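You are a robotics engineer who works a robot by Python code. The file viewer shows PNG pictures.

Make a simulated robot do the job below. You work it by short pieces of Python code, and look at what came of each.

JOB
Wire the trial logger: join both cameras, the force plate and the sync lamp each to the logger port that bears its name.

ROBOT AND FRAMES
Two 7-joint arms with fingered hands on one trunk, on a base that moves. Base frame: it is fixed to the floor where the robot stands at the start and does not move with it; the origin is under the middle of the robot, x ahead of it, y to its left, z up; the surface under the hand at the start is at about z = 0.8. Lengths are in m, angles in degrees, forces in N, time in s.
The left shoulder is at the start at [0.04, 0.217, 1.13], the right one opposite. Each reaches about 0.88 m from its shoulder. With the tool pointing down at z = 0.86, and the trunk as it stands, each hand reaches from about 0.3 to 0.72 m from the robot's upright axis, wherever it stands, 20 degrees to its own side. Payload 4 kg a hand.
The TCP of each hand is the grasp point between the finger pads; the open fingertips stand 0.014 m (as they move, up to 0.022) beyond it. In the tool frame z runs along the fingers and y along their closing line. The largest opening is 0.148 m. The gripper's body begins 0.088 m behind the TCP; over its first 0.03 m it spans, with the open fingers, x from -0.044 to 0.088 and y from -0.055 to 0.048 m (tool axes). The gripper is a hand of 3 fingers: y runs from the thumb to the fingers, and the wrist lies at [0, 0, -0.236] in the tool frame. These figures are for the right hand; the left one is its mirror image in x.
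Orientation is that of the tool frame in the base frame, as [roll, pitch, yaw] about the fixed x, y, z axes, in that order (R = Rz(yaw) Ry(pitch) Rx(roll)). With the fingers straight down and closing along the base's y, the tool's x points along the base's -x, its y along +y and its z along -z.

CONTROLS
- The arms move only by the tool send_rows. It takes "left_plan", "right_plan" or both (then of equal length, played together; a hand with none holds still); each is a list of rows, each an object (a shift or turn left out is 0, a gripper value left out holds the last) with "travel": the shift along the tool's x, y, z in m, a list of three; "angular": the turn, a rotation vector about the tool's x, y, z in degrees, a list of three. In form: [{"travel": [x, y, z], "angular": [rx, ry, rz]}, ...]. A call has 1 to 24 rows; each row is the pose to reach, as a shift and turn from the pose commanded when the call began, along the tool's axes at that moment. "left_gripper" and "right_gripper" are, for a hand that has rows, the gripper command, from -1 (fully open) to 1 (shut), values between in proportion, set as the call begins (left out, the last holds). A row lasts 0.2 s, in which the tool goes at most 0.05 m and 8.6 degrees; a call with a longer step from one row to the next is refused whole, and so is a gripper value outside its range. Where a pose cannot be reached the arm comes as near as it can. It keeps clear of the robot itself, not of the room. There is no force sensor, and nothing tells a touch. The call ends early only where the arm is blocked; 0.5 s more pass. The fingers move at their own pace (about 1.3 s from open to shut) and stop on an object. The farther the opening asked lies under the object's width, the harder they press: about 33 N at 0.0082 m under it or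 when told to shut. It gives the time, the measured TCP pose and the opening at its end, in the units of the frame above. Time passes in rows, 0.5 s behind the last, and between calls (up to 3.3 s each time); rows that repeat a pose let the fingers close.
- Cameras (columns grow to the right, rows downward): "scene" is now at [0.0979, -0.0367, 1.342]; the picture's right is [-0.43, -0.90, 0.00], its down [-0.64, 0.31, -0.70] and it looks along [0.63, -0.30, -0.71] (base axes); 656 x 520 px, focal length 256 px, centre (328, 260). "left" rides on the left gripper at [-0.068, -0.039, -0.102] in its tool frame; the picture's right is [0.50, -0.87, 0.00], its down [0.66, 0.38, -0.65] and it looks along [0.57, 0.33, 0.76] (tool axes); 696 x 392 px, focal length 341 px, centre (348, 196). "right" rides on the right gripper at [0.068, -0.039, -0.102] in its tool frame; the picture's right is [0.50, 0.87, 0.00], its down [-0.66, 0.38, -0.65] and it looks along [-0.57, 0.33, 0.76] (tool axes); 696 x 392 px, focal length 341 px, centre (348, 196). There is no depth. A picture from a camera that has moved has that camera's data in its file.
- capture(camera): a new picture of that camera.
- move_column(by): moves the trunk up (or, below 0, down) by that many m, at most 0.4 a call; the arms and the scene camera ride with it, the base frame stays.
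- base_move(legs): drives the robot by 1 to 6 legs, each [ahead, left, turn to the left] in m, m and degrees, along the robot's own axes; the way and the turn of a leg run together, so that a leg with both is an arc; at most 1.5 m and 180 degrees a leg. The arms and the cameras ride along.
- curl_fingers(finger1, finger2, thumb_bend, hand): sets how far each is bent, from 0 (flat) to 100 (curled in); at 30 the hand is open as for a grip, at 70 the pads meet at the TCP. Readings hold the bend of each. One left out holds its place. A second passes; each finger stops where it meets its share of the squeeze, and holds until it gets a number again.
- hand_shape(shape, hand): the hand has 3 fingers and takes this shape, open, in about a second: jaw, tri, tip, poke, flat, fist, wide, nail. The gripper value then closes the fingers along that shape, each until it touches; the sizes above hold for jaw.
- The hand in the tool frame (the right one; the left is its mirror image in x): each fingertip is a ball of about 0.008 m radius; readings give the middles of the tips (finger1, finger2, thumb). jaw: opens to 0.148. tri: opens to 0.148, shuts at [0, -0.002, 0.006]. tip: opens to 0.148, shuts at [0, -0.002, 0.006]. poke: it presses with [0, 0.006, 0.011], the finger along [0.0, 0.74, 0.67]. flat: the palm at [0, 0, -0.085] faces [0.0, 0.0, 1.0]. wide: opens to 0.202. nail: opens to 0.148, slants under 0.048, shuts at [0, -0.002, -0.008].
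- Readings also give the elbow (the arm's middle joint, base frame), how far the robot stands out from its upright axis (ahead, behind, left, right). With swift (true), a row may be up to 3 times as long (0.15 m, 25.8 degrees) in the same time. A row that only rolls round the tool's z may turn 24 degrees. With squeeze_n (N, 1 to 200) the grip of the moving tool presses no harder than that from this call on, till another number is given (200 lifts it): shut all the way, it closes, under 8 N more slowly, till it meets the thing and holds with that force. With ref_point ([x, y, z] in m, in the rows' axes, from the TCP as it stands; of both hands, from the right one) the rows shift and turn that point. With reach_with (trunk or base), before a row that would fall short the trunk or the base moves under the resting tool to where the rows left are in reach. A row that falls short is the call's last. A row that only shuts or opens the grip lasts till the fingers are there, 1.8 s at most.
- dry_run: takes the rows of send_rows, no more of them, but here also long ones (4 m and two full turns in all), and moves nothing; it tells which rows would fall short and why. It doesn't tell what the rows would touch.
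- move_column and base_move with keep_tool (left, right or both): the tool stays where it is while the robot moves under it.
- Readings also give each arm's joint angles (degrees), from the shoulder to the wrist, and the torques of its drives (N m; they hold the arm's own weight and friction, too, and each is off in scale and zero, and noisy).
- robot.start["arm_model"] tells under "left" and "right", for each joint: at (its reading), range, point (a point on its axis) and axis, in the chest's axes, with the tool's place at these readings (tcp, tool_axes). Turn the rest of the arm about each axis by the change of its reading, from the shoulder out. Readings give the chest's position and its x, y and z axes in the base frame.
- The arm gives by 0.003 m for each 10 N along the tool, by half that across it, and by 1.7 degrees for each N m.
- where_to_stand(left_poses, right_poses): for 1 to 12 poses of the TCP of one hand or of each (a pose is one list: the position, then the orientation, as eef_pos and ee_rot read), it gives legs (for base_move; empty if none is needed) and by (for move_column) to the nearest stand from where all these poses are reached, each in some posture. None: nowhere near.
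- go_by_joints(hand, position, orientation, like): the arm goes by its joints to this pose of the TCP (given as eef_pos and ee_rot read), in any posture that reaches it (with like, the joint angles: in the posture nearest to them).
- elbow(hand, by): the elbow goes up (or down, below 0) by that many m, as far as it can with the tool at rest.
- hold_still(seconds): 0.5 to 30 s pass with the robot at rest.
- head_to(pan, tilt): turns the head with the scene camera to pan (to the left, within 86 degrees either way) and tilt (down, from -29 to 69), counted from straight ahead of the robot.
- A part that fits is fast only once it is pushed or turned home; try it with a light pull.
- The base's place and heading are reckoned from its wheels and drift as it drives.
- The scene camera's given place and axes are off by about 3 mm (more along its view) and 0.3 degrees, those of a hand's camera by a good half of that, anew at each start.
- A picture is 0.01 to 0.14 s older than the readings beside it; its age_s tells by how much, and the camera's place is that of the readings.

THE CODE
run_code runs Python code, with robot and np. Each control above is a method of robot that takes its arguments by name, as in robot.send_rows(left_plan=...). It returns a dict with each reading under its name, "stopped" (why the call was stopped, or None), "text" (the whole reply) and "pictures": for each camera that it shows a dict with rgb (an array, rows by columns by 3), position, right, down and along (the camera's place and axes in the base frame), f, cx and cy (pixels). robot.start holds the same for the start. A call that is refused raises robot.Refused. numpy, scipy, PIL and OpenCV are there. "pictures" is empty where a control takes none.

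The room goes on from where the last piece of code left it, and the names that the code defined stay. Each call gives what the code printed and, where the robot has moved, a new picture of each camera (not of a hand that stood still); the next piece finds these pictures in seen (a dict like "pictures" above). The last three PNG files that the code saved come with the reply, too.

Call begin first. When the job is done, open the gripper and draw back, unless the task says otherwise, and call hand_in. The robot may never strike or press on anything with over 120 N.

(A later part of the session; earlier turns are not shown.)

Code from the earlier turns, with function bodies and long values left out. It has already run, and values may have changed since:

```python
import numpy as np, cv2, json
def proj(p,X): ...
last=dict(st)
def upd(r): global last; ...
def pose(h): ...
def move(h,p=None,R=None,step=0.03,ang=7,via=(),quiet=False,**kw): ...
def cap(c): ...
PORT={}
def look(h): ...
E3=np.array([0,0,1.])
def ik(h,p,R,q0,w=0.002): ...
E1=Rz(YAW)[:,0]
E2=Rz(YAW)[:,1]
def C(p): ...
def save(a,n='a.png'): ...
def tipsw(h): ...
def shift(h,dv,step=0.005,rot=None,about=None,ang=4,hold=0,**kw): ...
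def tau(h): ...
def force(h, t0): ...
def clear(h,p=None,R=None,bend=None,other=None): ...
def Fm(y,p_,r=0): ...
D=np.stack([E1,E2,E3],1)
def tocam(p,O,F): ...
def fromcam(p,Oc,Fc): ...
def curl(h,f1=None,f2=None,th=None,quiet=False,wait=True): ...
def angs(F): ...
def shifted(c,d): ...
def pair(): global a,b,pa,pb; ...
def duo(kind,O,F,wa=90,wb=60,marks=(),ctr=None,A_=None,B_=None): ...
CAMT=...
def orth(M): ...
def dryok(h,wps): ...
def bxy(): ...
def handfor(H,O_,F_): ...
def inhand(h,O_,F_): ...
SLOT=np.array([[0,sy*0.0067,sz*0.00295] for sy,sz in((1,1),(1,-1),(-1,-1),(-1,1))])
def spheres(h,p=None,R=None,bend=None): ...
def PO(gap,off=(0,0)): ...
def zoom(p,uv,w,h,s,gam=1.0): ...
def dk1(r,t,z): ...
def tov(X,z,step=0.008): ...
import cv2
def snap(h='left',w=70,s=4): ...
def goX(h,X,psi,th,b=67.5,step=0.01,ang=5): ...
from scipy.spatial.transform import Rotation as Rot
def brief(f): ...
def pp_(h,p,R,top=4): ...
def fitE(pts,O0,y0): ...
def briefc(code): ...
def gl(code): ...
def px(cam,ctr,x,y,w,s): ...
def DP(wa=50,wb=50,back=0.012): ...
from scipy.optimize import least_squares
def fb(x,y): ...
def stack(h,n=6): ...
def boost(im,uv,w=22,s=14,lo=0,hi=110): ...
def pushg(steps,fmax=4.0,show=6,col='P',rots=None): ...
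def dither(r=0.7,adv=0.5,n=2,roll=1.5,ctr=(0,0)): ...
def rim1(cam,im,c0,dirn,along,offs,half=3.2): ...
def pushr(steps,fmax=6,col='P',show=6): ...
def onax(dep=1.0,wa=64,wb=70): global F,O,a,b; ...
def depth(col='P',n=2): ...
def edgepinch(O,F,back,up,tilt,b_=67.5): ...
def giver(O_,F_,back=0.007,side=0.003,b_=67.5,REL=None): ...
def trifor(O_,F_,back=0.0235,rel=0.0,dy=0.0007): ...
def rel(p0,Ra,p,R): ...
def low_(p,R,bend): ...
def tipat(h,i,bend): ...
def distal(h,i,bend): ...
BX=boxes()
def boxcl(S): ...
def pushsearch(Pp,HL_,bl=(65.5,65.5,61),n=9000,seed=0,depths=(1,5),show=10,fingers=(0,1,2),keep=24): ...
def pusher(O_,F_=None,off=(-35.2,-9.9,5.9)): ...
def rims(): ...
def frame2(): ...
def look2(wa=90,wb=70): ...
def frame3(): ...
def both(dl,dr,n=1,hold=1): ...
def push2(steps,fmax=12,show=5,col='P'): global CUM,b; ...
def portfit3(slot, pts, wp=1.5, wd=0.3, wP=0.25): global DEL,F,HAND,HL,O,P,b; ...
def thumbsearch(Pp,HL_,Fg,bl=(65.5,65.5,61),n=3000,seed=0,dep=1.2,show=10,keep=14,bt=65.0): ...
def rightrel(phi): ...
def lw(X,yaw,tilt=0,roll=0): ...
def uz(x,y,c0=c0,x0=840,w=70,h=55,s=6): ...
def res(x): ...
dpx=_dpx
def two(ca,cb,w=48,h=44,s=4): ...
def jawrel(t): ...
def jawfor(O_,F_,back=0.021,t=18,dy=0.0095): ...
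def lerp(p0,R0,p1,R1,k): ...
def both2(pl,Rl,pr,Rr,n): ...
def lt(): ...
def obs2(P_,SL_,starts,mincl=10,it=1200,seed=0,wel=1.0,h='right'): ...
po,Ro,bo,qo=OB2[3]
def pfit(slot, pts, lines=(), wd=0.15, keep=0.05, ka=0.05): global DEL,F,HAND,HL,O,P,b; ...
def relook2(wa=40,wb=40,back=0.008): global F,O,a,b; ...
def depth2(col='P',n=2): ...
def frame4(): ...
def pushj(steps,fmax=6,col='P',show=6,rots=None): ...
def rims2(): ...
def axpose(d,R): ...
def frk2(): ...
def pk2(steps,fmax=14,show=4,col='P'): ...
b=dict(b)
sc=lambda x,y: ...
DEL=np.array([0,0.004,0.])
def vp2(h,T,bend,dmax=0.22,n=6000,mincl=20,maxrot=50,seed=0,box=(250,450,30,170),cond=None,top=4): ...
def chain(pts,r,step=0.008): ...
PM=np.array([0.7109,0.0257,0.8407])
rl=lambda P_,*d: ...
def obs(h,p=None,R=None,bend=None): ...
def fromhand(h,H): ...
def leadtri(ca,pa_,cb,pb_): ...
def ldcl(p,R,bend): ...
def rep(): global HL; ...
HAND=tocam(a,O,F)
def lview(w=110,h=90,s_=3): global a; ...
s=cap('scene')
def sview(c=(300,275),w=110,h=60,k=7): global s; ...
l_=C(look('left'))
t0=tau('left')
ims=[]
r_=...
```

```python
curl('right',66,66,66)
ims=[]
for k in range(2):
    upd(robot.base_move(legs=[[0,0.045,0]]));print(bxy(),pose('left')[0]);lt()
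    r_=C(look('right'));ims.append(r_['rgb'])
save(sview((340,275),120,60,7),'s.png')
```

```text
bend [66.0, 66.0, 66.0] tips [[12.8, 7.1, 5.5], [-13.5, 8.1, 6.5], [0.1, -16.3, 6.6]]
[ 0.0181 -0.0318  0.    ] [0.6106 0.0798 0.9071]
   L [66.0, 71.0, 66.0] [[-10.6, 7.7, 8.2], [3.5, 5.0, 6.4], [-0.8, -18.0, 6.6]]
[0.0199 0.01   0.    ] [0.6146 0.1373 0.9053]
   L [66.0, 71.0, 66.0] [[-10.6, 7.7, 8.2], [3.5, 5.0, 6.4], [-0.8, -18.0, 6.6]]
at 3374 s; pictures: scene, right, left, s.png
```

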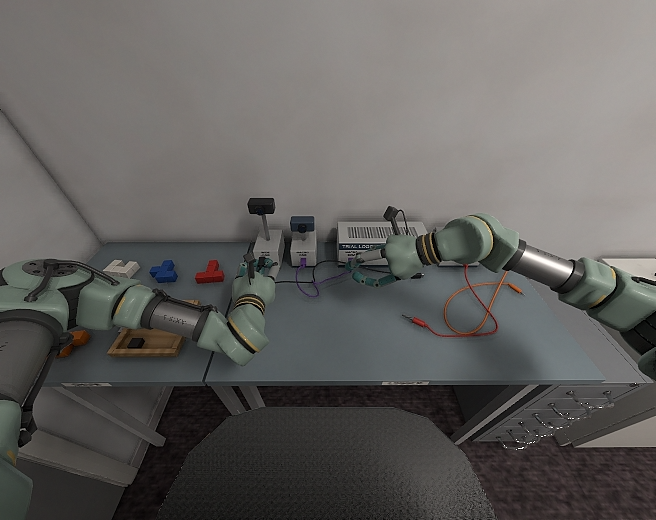

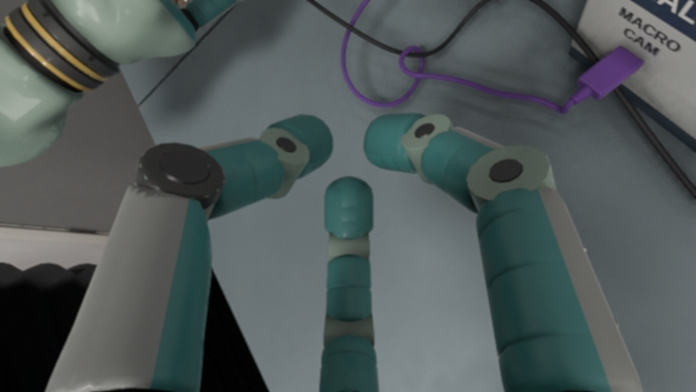

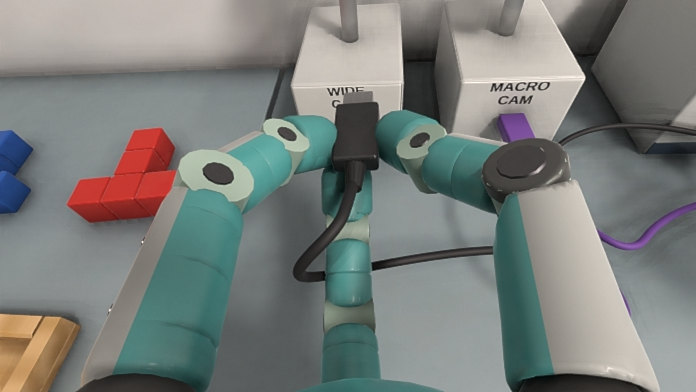

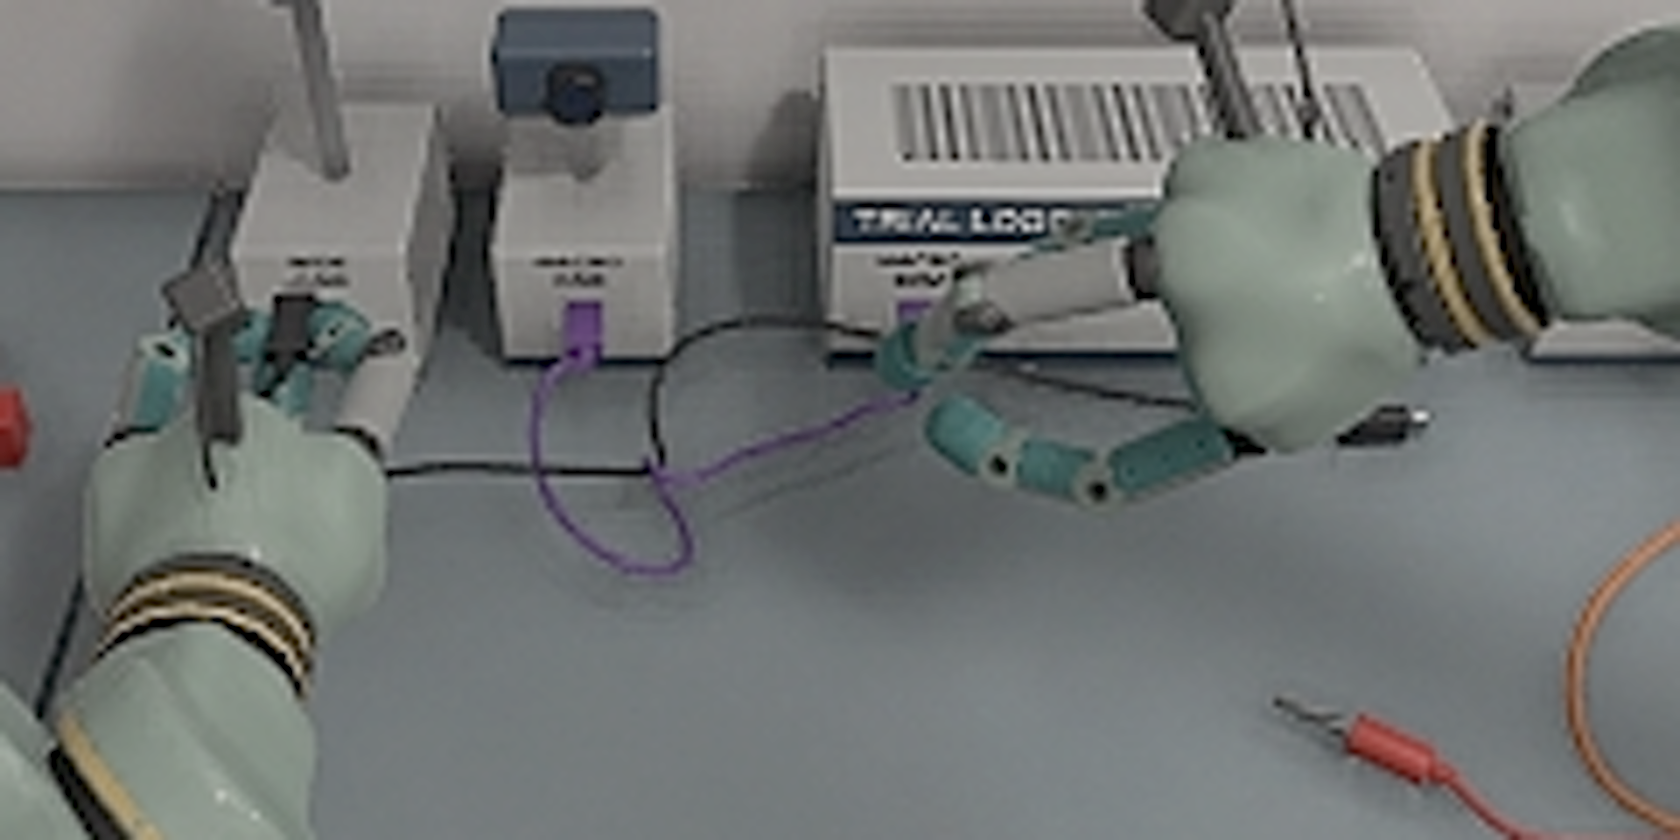

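```python
upd(robot.base_move(legs=[[0,0.07,0]],keep_tool='left'));print(bxy(),pose('left')[0],last['left_joint angles'],last['left_elbow']);lt()
print({k:v for k,v in last.items() if 'base' in k})
P=PORT['WC'].copy()
a=C(look('left'));O,F=fromcam(a,*HAND);print(O,angs(F),(O-P)@D)
shift('left',E3*0.012-E1*0.0,step=0.006)
a=C(look('left'));save(cv2.resize(a['rgb'],None,fx=2.5,fy=2.5,interpolation=cv2.INTER_CUBIC),'l.png');print(proj(a,P),proj(a,PM))
```

```text
[0.0266 0.086  0.    ] [0.6144 0.1282 0.9073] [74.3, 25.1, -108.6, 120.1, 35.9, -127.7, -92.2] [0.4279, 0.393, 1.04]
   L [66.0, 71.0, 66.0] [[-10.6, 7.7, 8.2], [3.5, 5.0, 6.4], [-0.8, -18.0, 6.6]]
{}
[0.6376 0.1257 0.9156] [-0.1105 -0.093  -0.0107] [-0.0846 -0.0131  0.0739]
[353.5633 130.2543] [500.1014 131.4064]
at 3379 s; pictures: scene, right, left, l.png
```

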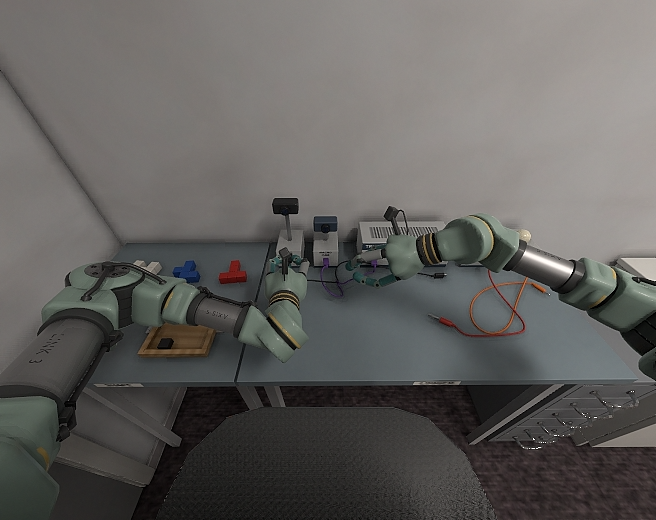

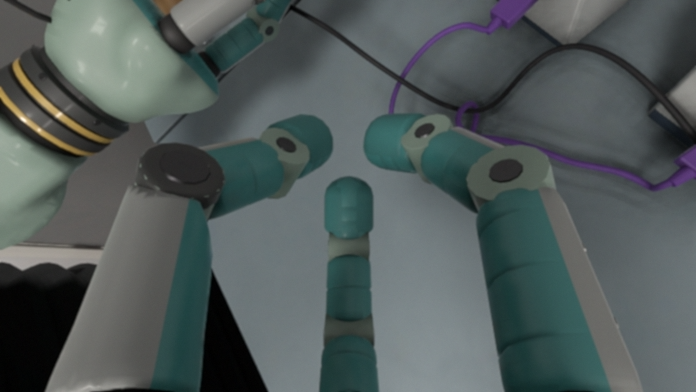

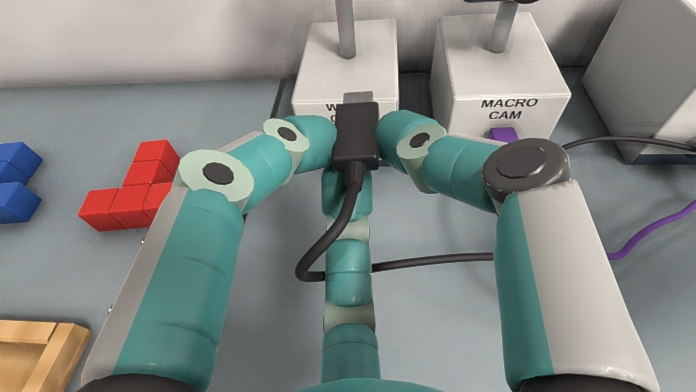

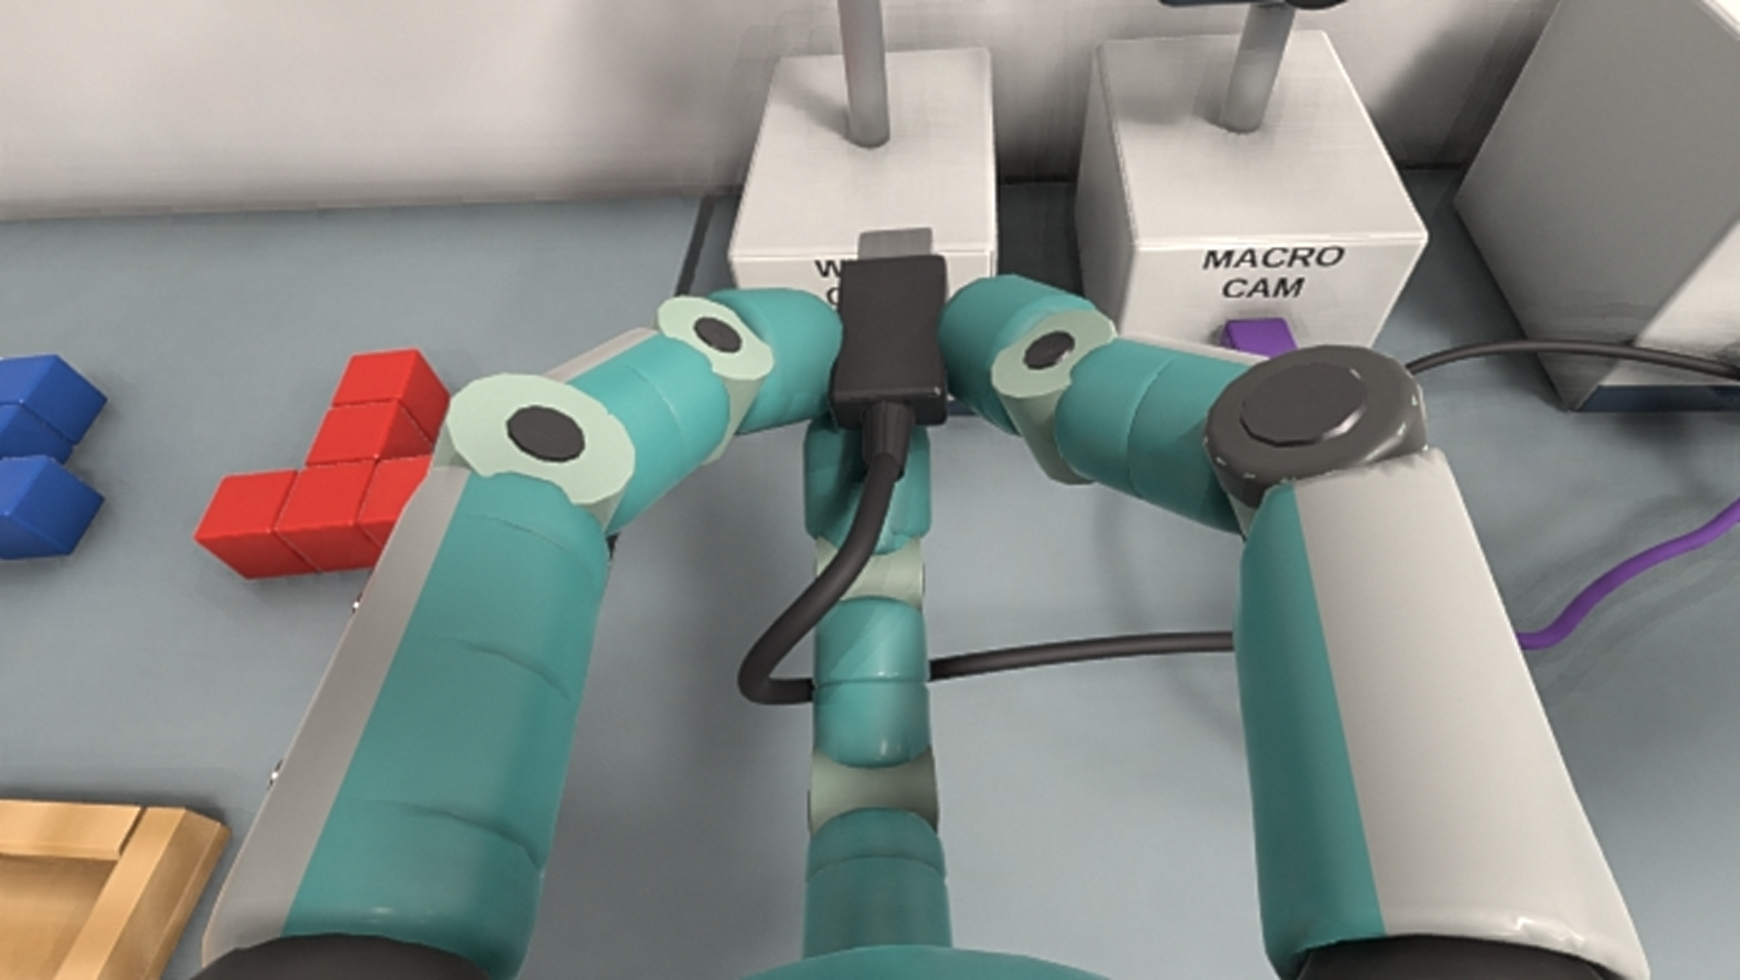

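```python
def obs3(P_,SL_,starts,zmin=0.862,mincl=12,it=1500,seed=0,wel=1.0,azr=(68,82),h='right'):
    rng=np.random.default_rng(seed);c,M=CAMT[h];M=orth(M);T=P_-E1*0.008;out=[]
    def ev(p,R,bend):
        cp=p+R@c;v=cp-T;d=np.linalg.norm(v);v=v/d;x=(R@M).T@(-v)
        if x[2]<0.3: return 1e9,None
        u=np.array([348,196])+341*x[:2]/x[2]; vD=v@D
        el=np.degrees(np.arcsin(vD[2]));az=np.degrees(np.arctan2(-vD[1],-vD[0]))
        pen=max(0,80-u[0],u[0]-616,55-u[1],u[1]-335)*3+max(0,az-azr[1],azr[0]-az)*10
        S=spheres(h,p,R,bend)
        t=np.clip((S[:36,:3]-cp)@(-v),0,d);occ=((np.linalg.norm(S[:36,:3]-cp+np.outer(t,v),axis=1)-0.012)/np.maximum(t,0.03)).min()*d
        pen+=max(0,0.02-occ)*2e4
        o=(np.linalg.norm(S[:,None,:3]-SL_[None,:,:3],axis=2)-S[:,None,3]-SL_[None,:,3]).min()
        cl=min(boxcl(S),(S[:,2]-S[:,3]).min()-zmin+mincl*1e-3,o)
        pen+=max(0,mincl*1e-3-cl)*2e4
        return d*x[2]*1000+wel*max(el,8)+pen,(d,az,el,u,cl,occ)
    for p,R,bend in starts:
        s,e=ev(p,R,bend)
        for k in range(it):
            sc_=1.0 if k<it*0.6 else 0.4
            p2=p+rng.normal(size=3)*0.005*sc_;R2=Rot.from_rotvec(rng.normal(size=3)*0.04*sc_).as_matrix()@R;s2,e2=ev(p2,R2,bend)
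            if s2<s: s,e,p,R=s2,e2,p2,R2
        q_,er,m_=ik(h,p,R,np.array(last[h+'_joint angles']))
        print(round(s),np.round(p,3),bend,'d %.3f az %d el %d'%e[:3],np.round(e[3]),'cl %.0f'%(e[4]*1e3),'z',np.round(R[:,2]@D,2),np.round(q_),round(er,3),round(m_))
        out.append((p,R,bend,q_))
    return out
def pitched(H,dp):
    R_=np.eye(3);O_,F_=H;ax=(np.array(last['left_fingertips'])[0]+np.array(last['left_fingertips'])[2])/2
    Q=Rot.from_rotvec(-F_[:,1]*np.radians(dp)).as_matrix();return ax+Q@(O_-ax),Q@F_
HL=inhand('left',*fromcam(a,*HAND));H2=pitched(HL,13)
PL_=[handfor(H2,P+E1*g*1e-3+E3*z*1e-3,D) for g,z in((-5,0),(-30,5),(0,0))]+[handfor(HL,P+E1*g*1e-3+E3*z*1e-3,D) for g,z in((-3,33),(-40,40))]
SL_=np.vstack([spheres('left',p,R,(66,71,66)) for p,R in PL_])
print(clear('left',*PL_[0]))
Rnow=pose('right')[1]
st=[(Ro_p,Ro_R,bd) for Ro_p,Ro_R in ((P+D@np.array([-0.107,-0.08,0.06]),Ro),(P+D@np.array([-0.10,-0.12,0.05]),Rnow)) for bd in ((68,68,68),(50,50,50))]
OB=obs3(P,SL_,st)
```

```text
{'desk': 1, 'WC': 11, 'other': 100}
178 [0.611 0.052 0.883] (68, 68, 68) d 0.208 az 81 el 21 [80. 57.] cl 13 z [-0.25  0.55 -0.8 ] [ 83.  10. -88.  46. -88.  95.  -7.] 0.0 33
172 [0.615 0.055 0.9  ] (50, 50, 50) d 0.211 az 79 el 13 [80. 61.] cl 12 z [-0.39  0.74 -0.54] [ 80.  -1. -87.  12. -81. 120. -23.] 0.044 10
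205 [0.606 0.057 0.903] (68, 68, 68) d 0.219 az 76 el 40 [613.  55.] cl 12 z [-0.23  0.96 -0.16] [  62.   13.  -57.   41.  -75.   98. -151.] 0.0 21
249 [0.647 0.055 0.907] (50, 50, 50) d 0.230 az 81 el 41 [427.  55.] cl 12 z [ 0.21  0.91 -0.35] [ 62.  26. -66.  75. -75.  48. -88.] 0.0 49
at 3379 s; pictures: none, as the robot has not moved
```

```python
t0=tau('left')
p_,R_=handfor(HL,PO(35,(0,45)),D)
move('left',p_,R_,step=0.008);print(np.round(force('left',t0),1),clear('left'));lt()
po,Ro2,bd,qo=OB[0];po=po-E2*0.004
def pathcl(h,p,R,bend=None,n=10,start=None):
    p0,Ra=pose(h) if start is None else start;c={}
    for k in range(n+1):
        for kk,v in clear(h,*lerp(p0,Ra,p,R,k/n),bend).items(): c[kk]=min(c.get(kk,999),v)
    return c
curl('right',68,68,68)
mid_=(po+E3*0.04-E2*0.03,Ro2)
print(pathcl('right',*mid_),pathcl('right',po,Ro2,start=mid_),dryok('right',[mid_,(po,Ro2)]))
```

```text
left at [0.6547 0.1385 0.8781] err mm [1.3 1.2 0.2] deg [-0.1 -0.  -0.3] q [76.5, 24.9, -114.2, 110.7, 28.4, -113.8, -93.6]
[ 0.9  0.1 -0. ] {'desk': 33, 'WC': 51, 'other': 109}
   L [66.0, 71.0, 66.0] [[-10.6, 7.7, 8.2], [3.5, 5.0, 6.4], [-0.8, -18.0, 6.6]]
bend [68.0, 68.0, 68.0] tips [[10.0, 5.0, 5.3], [-11.3, 5.5, 6.6], [0.3, -12.2, 5.8]]
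{'desk': 102, 'L1': 42, 'other': 54, 'MChead': 77} {'desk': 62, 'L1': 11, 'other': 19} True
at 3383 s; pictures: scene, right, left
```

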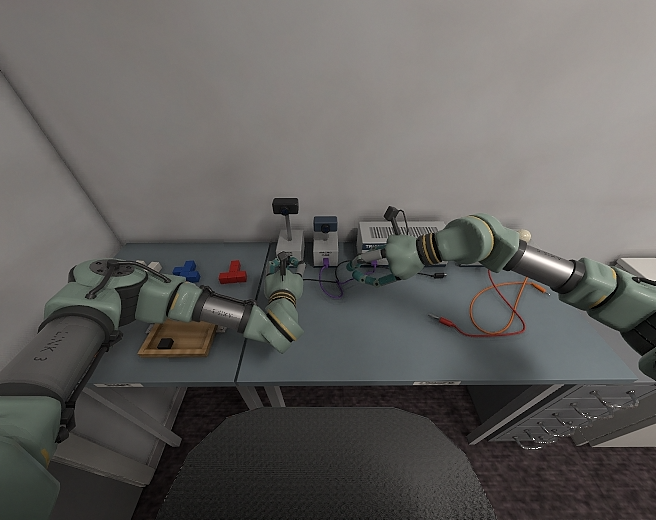

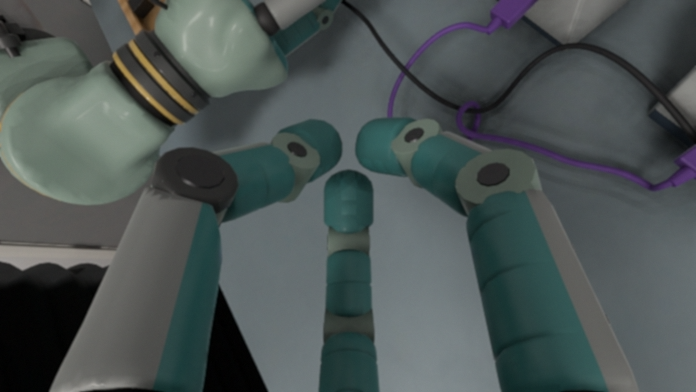

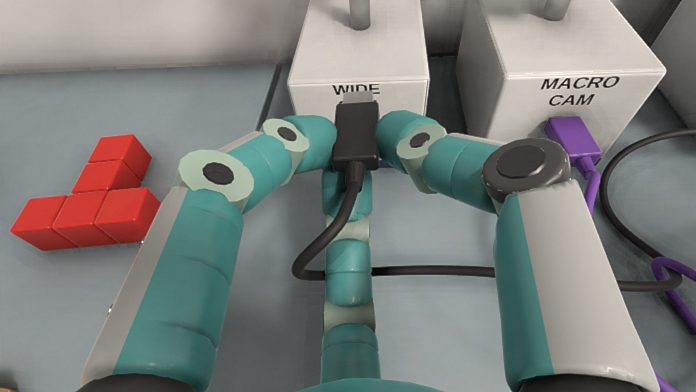

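```python
po2=po-E1*0.005+E3*0.006
move('right',*mid_,step=0.015,ang=5);t0r=tau('right')
move('right',po2,Ro2,step=0.008);print(clear('right'),np.round(force('right',t0r),1),last['right_elbow'])
pair(); O,F=fromcam(a,*HAND)
save(cv2.resize(b['rgb'],None,fx=2.5,fy=2.5,interpolation=cv2.INTER_CUBIC),'r.png');print(proj(b,P),proj(b,O))
```

```text
right at [0.6073 0.0177 0.9252] err mm [-0.9 -0.5  1.9] deg [-0.2 -0.1  0. ] q [85.4, 15.7, -84.2, 53.8, -90.8, 99.7, -4.6]
right at [0.6061 0.0497 0.8878] err mm [ 0.2  1.2 -1.5] deg [ 0.3 -0.1  0.1] q [81.7, 12.3, -83.9, 52.2, -91.2, 95.3, -3.1]
{'desk': 67, 'L1': 17, 'other': 21} [ 0.1  0.  -0.2] [0.4037, -0.2179, 1.0903]
[55.223  23.7506] [140.5893 147.991 ]
at 3391 s; pictures: scene, right, r.png
```

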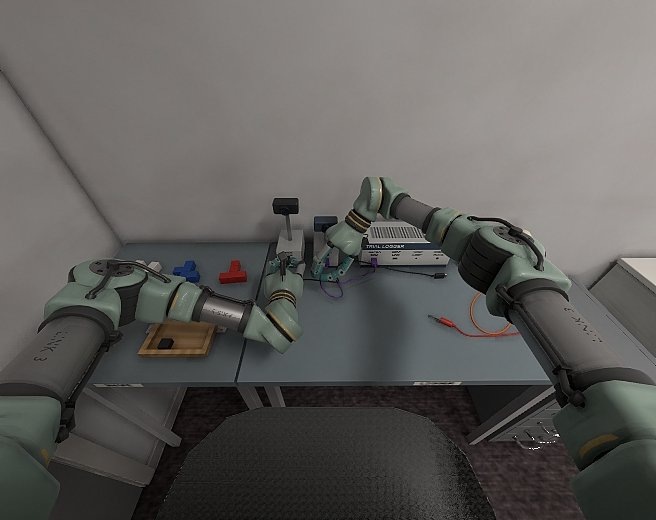

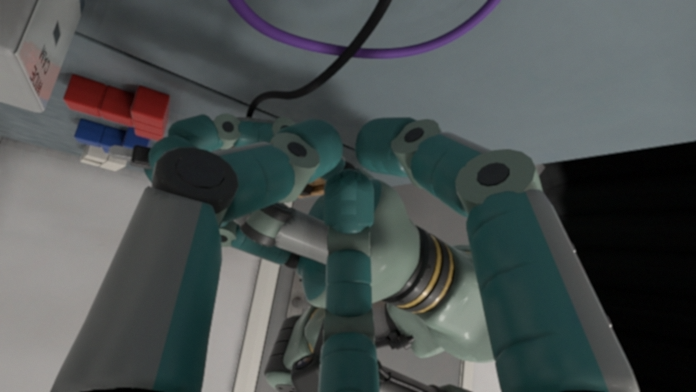

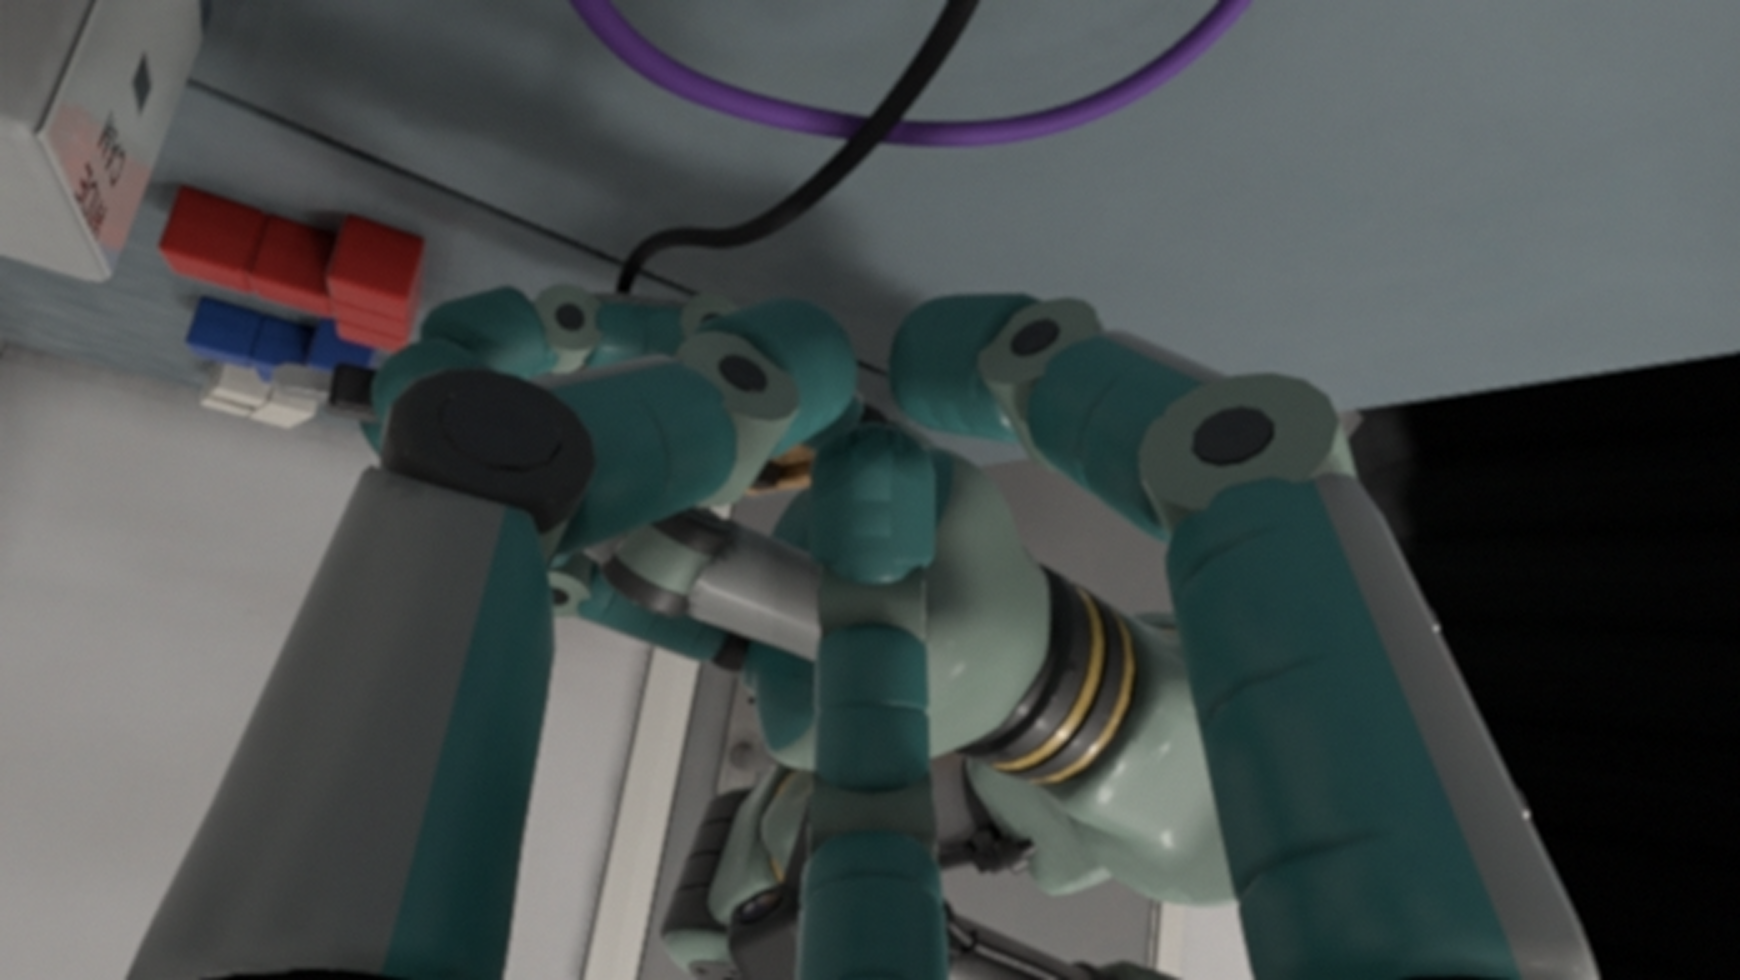

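```python
p_,R_=handfor(HL,PO(14,(0,41)),D)
move('left',p_,R_,step=0.005);print(np.round(force('left',t0),1),clear('left'));lt()
pair();O,F=fromcam(a,*HAND)
duo('U',O,F,wa=96,wb=96,marks=list(P+SLOT@D.T)+[rl(P,0,36,29),rl(P,0,-36,29)],ctr=rl(P,-12,0,25))
```

```text
left at [0.6757 0.1351 0.8731] err mm [ 1.4 -0.3 -0.8] deg [ 0.3 -0.   0.1] q [77.5, 23.1, -114.8, 105.6, 27.8, -109.3, -95.0]
[-3.   0.4  1.1] {'desk': 28, 'WC': 29, 'other': 19}
   L [66.0, 71.0, 66.0] [[-10.6, 7.7, 8.2], [3.5, 5.0, 6.4], [-0.8, -18.0, 6.6]]
at 3394 s; pictures: scene, left, a.png
```

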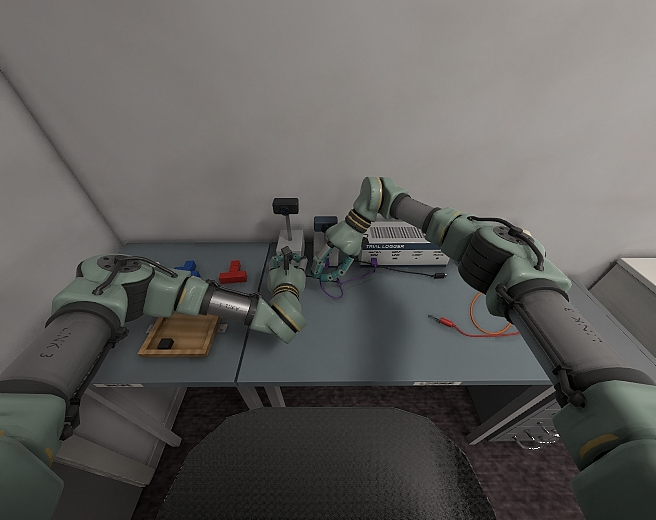

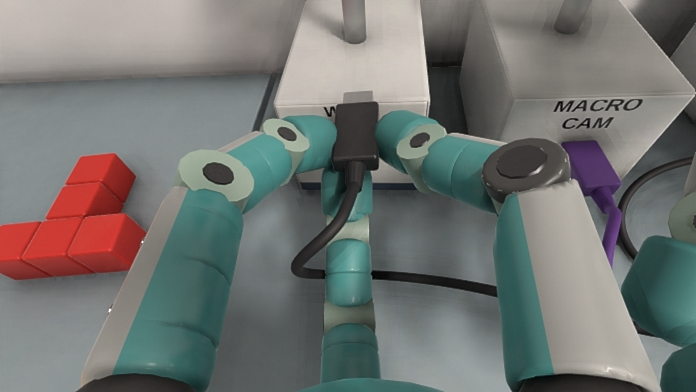

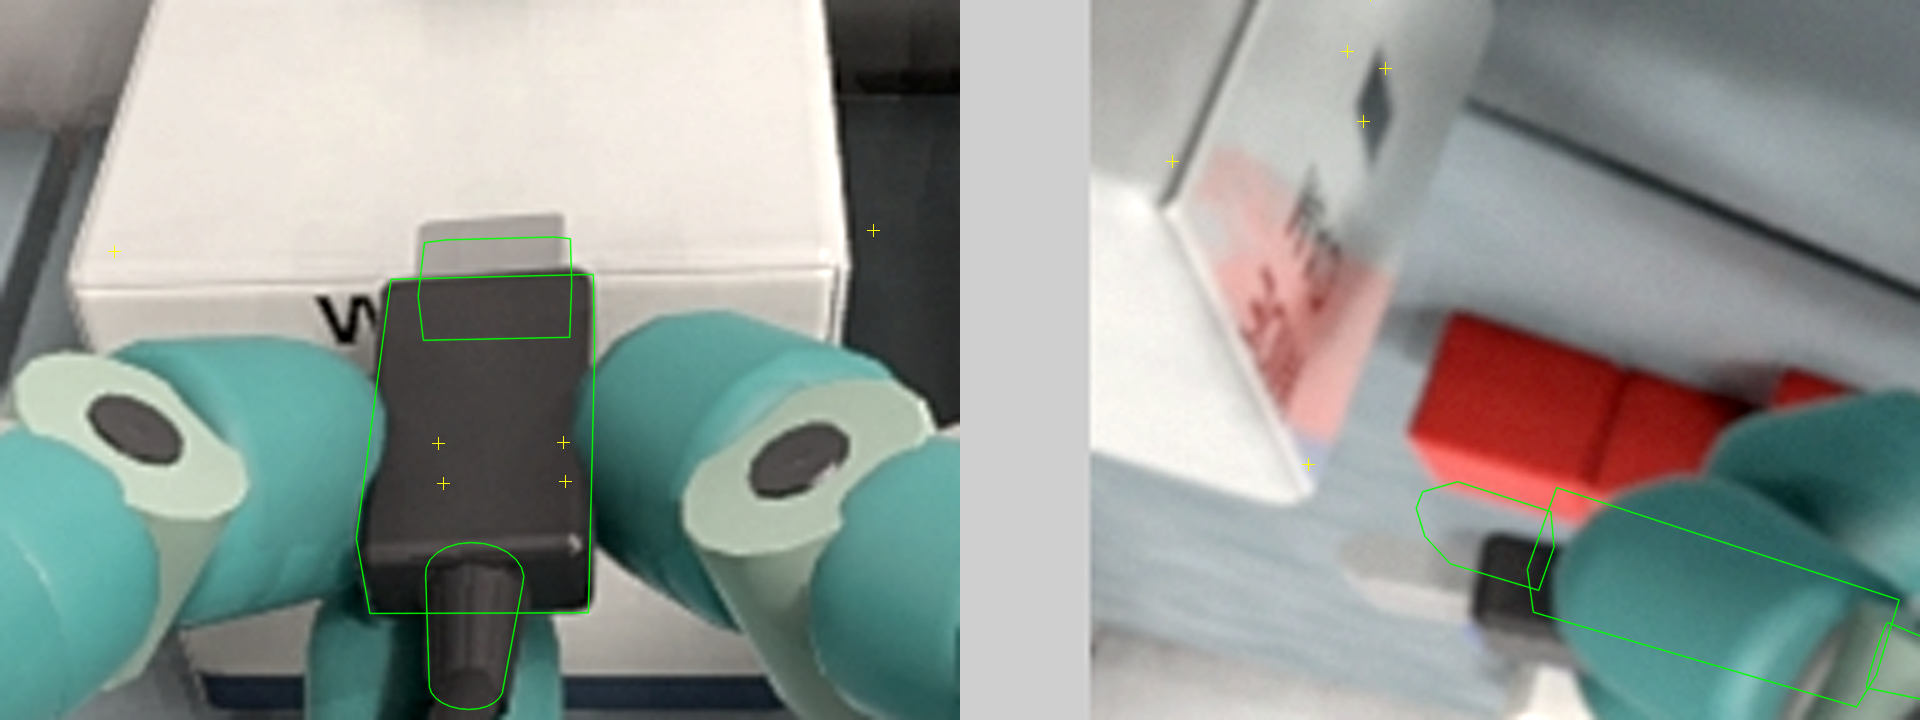

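```python
def bfit(bp,pts,wd=0.15):
    global O,F,P,b,DEL,HAND,HL,BX
    a0=angs(F);O0=O.copy()
    S=[(dpx(*t[:2]),t[2]) for t in bp];U=[(dpx(*t[:2]),np.array(t[2])*1e-3,t[3] if len(t)>3 else 1) for t in pts]
    def X_(k,x):
        if k[0]=='c': return np.array([0,k[1]*(0.036+x[12]*1e-3),0.029+x[13]*1e-3])
        return np.array([0,k[0]*0.0067,k[1]*0.00295])
    def res(x):
        cs={'a':a,'b':shifted(b,x[:3]*1e-3)};P_=P+x[3:6]*1e-3;O_=O0+x[6:9]*1e-3;F_=Fm(*x[9:12]);r=[]
        for (c,u),k in S: r.append(proj(cs[c],P_+D@X_(k,x))-u)
        for (c,u),X,w_ in U: r.append(w_*(proj(cs[c],O_+F_@X)-u))
        r+=[x[:3]*wd,x[3:6]*0.05,x[6:9]*0.05,(x[9:12]-a0)*0.05,x[12:]*0.5];return np.concatenate(r)
    s=least_squares(res,np.r_[np.zeros(9),a0,0,0]);x=s.x
    DEL=DEL+x[:3]*1e-3;b=shifted(b,x[:3]*1e-3);P=P+x[3:6]*1e-3;O=O0+x[6:9]*1e-3;F=Fm(*x[9:12]);HAND=tocam(a,O,F);HL=inhand('left',O,F);BX=x[12:]
    print('res',np.round(s.fun[:-14],1),'\nd',np.round(x[:3],1),'dP',np.round(x[3:6]@D,1),'dO',np.round(x[6:9]@D,1),'ypr',np.round(x[9:12],1),'box',np.round(x[12:],1),'tip rel port',np.round((O+F[:,0]*0.0095-P)@D*1e3,1))
    print('left tips',np.round((tipsw('left')-O)@F*1e3,1).tolist())
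bfit([(75,288,('c',1)),(843,265,('c',-1)),(1165,207,('c',-1)),(1310,497,('c',1)),(1380,47,(-1,-1)),(1356,105,(-1,1)),(1393,115,(1,-1)),(1373,165,(1,1))],
     [(383,280,(0,7.7,3.7)),(594,269,(0,-7.7,3.7)),(361,545,(-28,7.7,3.7)),(591,540,(-28,-7.7,3.7)),(370,614,(-28,7.7,-3.7)),(589,609,(-28,-7.7,-3.7)),(420,222,(9.5,5.5,2),0.7),(563,213,(9.5,-5.5,2),0.7),
      (1485,531,(0,-7.7,-3.7)),(1467,612,(0,-7.7,3.7)),(1490,662,(0,7.7,3.7),0.5),(1338,555,(9.5,-5.5,0),0.7),(1368,603,(9.5,5.5,2),0.7)])
def rep():
    p_,R_=handfor(HL,P-E1*0.0055,D);print('z in D',np.round(R_[:,2]@D,2),'y',np.round(R_[:,1]@D,2),clear('left',p_,R_))
rep();print(P,DEL)
duo('U',O,F,wa=96,wb=96,marks=list(P+SLOT@D.T)+[rl(P,0,36,29),rl(P,0,-36,29)],ctr=rl(P,-12,0,25))
```

```text
res [-0.4  0.6  0.6  1.3  2.3  1.5  0.5  1.2 -1.3 -0.9 -1.2 -1.  -1.  -0.4 -1.3  0.4  0.7 -0.9 -1.9 -0.2  0.6  0.2 -0.5  0.2  1.1  0.   0.1  0.2  0.3 -1.1 -0.9
 -0.6  1.9  0.6  0.3  0.3 -0.6 -0.6  0.8 -1.7 -1.6 -0.6] 
d [-3.1  4.2 -4.6] dP [-5.1  2.9 -0. ] dO [-1.2  0.3  1.8] ypr [2.  1.4 0.8] box [ 0.3 -0.5] tip rel port [-10.8  -5.4  42.2]
left tips [[-13.7, 15.3, -5.9], [-17.7, 6.5, -16.6], [-13.1, -12.2, -3.3]]
z in D [ 0.97  0.06 -0.24] y [-0.16  0.9  -0.42] {'desk': -12, 'WC': 14, 'other': 36}
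[0.7183 0.1346 0.8416] [-0.0037  0.0036 -0.    ]
at 3394 s; pictures: a.png
```

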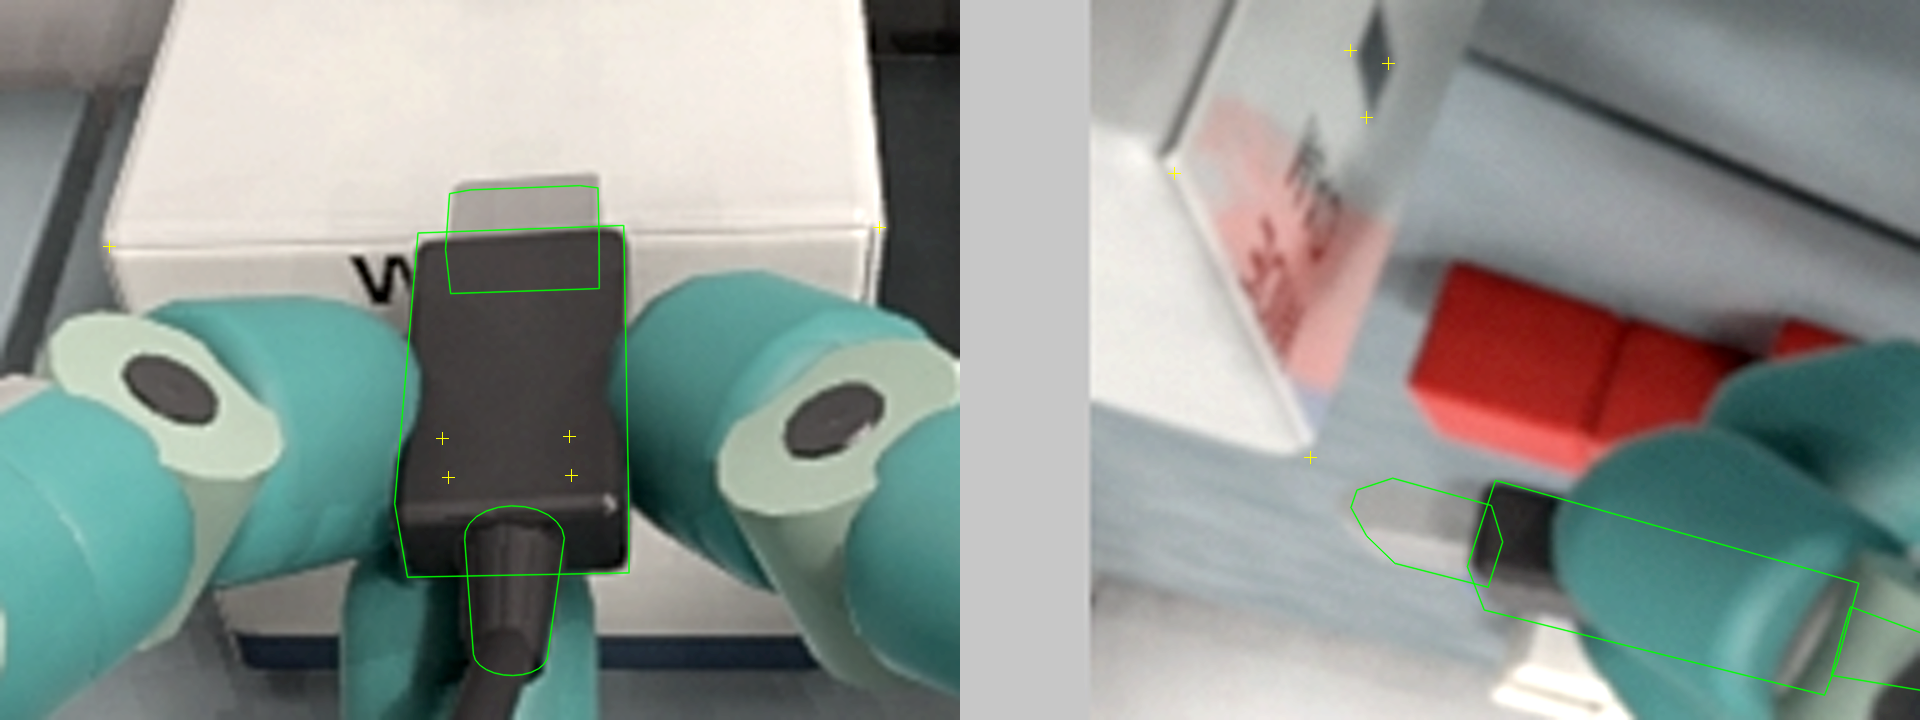

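```python
def side(c=None,w=60,h=50,k=4):
    global b
    b=dict(b);b['rgb']=cap('right')['rgb'];return zoom(b,proj(b,rl(P,-8,0,30) if c is None else c),w,h,k,gam=0.6)[::-1,::-1]
shift('left',E1*0.0165+E2*0.004,step=0.003);t0=tau('left');ims=[side()]
shift('left',-E3*0.009,step=0.003);print(np.round(force('left',t0),1));ims.append(side())
for k in range(2):
    shift('left',-E3*0.003,step=0.0015);print(np.round(force('left',t0),1));lt();ims.append(side())
save(np.hstack(ims),'a.png');save(lview(75,90,4),'l.png')
```

```text
[ 0.9 -0.2 -0.4]
[0.7 0.  0.6]
   L [66.0, 71.0, 66.0] [[-10.6, 7.7, 8.2], [4.9, 4.9, 4.6], [-0.8, -18.0, 6.6]]
[-0.8 -0.3  1.9]
   L [66.0, 71.0, 66.0] [[-10.6, 7.7, 8.2], [4.9, 4.9, 4.6], [-0.8, -18.0, 6.6]]
at 3399 s; pictures: scene, left, a.png, l.png
```

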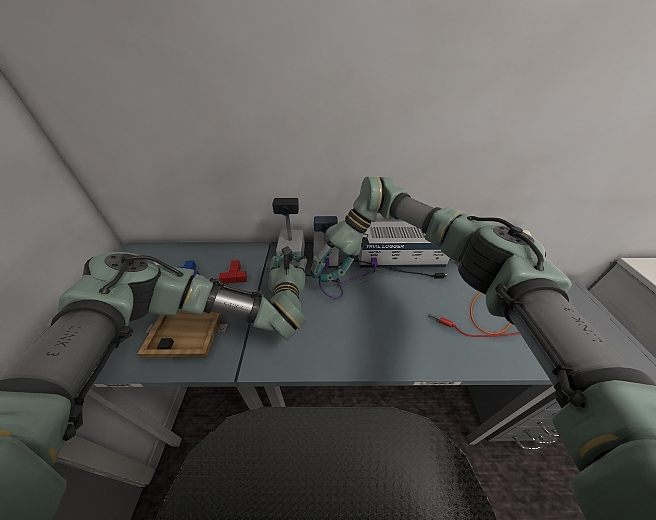

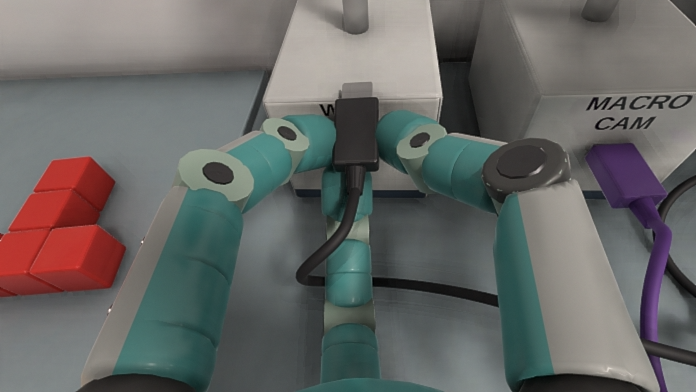

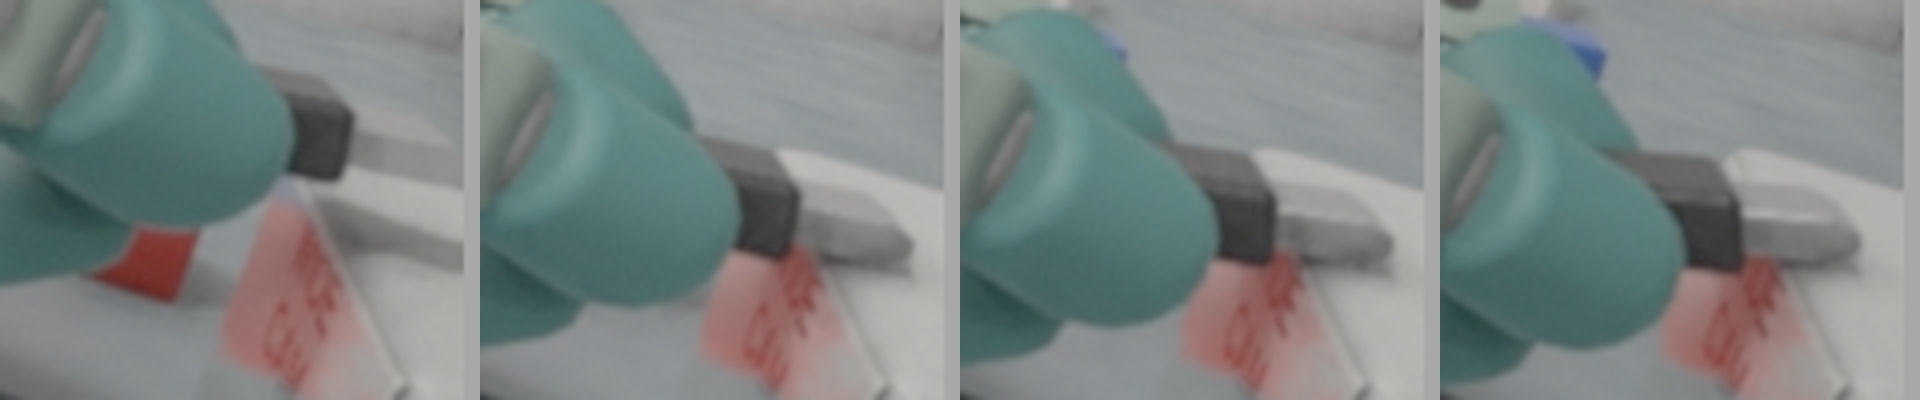

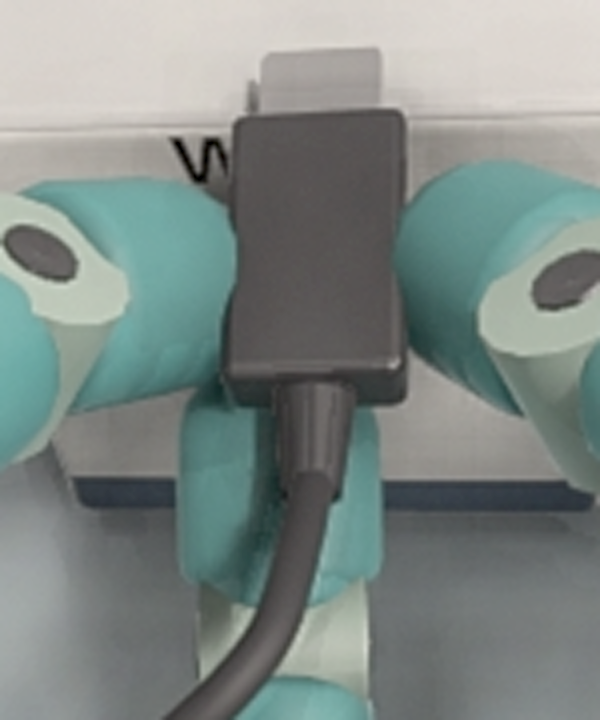

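```python
curl('left',None,69.8,None);ims=[side()]
shift('left',-E3*0.002,step=0.001);print(np.round(force('left',t0),1));lt();ims.append(side())
shift('left',E3*0.004,step=0.002);ims.append(side());lt()
shift('left',E3*0.006,step=0.002);shift('left',-E1*0.015,step=0.004);ims.append(side());lt()
save(np.hstack(ims),'z.png')
pair();O,F=fromcam(a,*HAND)
duo('U',O,F,wa=96,wb=96,marks=list(P+SLOT@D.T)+[rl(P,0,36,29),rl(P,0,-36,29)],ctr=rl(P,-12,0,25))
```

```text
bend [65.0, 70.0, 65.0] tips [[-11.6, 6.7, 9.2], [7.0, 6.3, 5.3], [0.0, -17.3, 5.7]]
[-0.5 -0.3  0.5]
   L [65.0, 70.0, 65.0] [[-11.6, 6.7, 9.2], [7.0, 6.3, 5.3], [0.0, -17.3, 5.7]]
   L [65.0, 70.0, 65.0] [[-11.6, 6.7, 9.2], [7.0, 6.3, 5.3], [0.0, -17.3, 5.7]]
   L [65.0, 70.0, 65.0] [[-11.6, 6.7, 9.2], [7.0, 6.3, 5.3], [0.0, -17.3, 5.7]]
at 3407 s; pictures: scene, left, z.png, a.png
```

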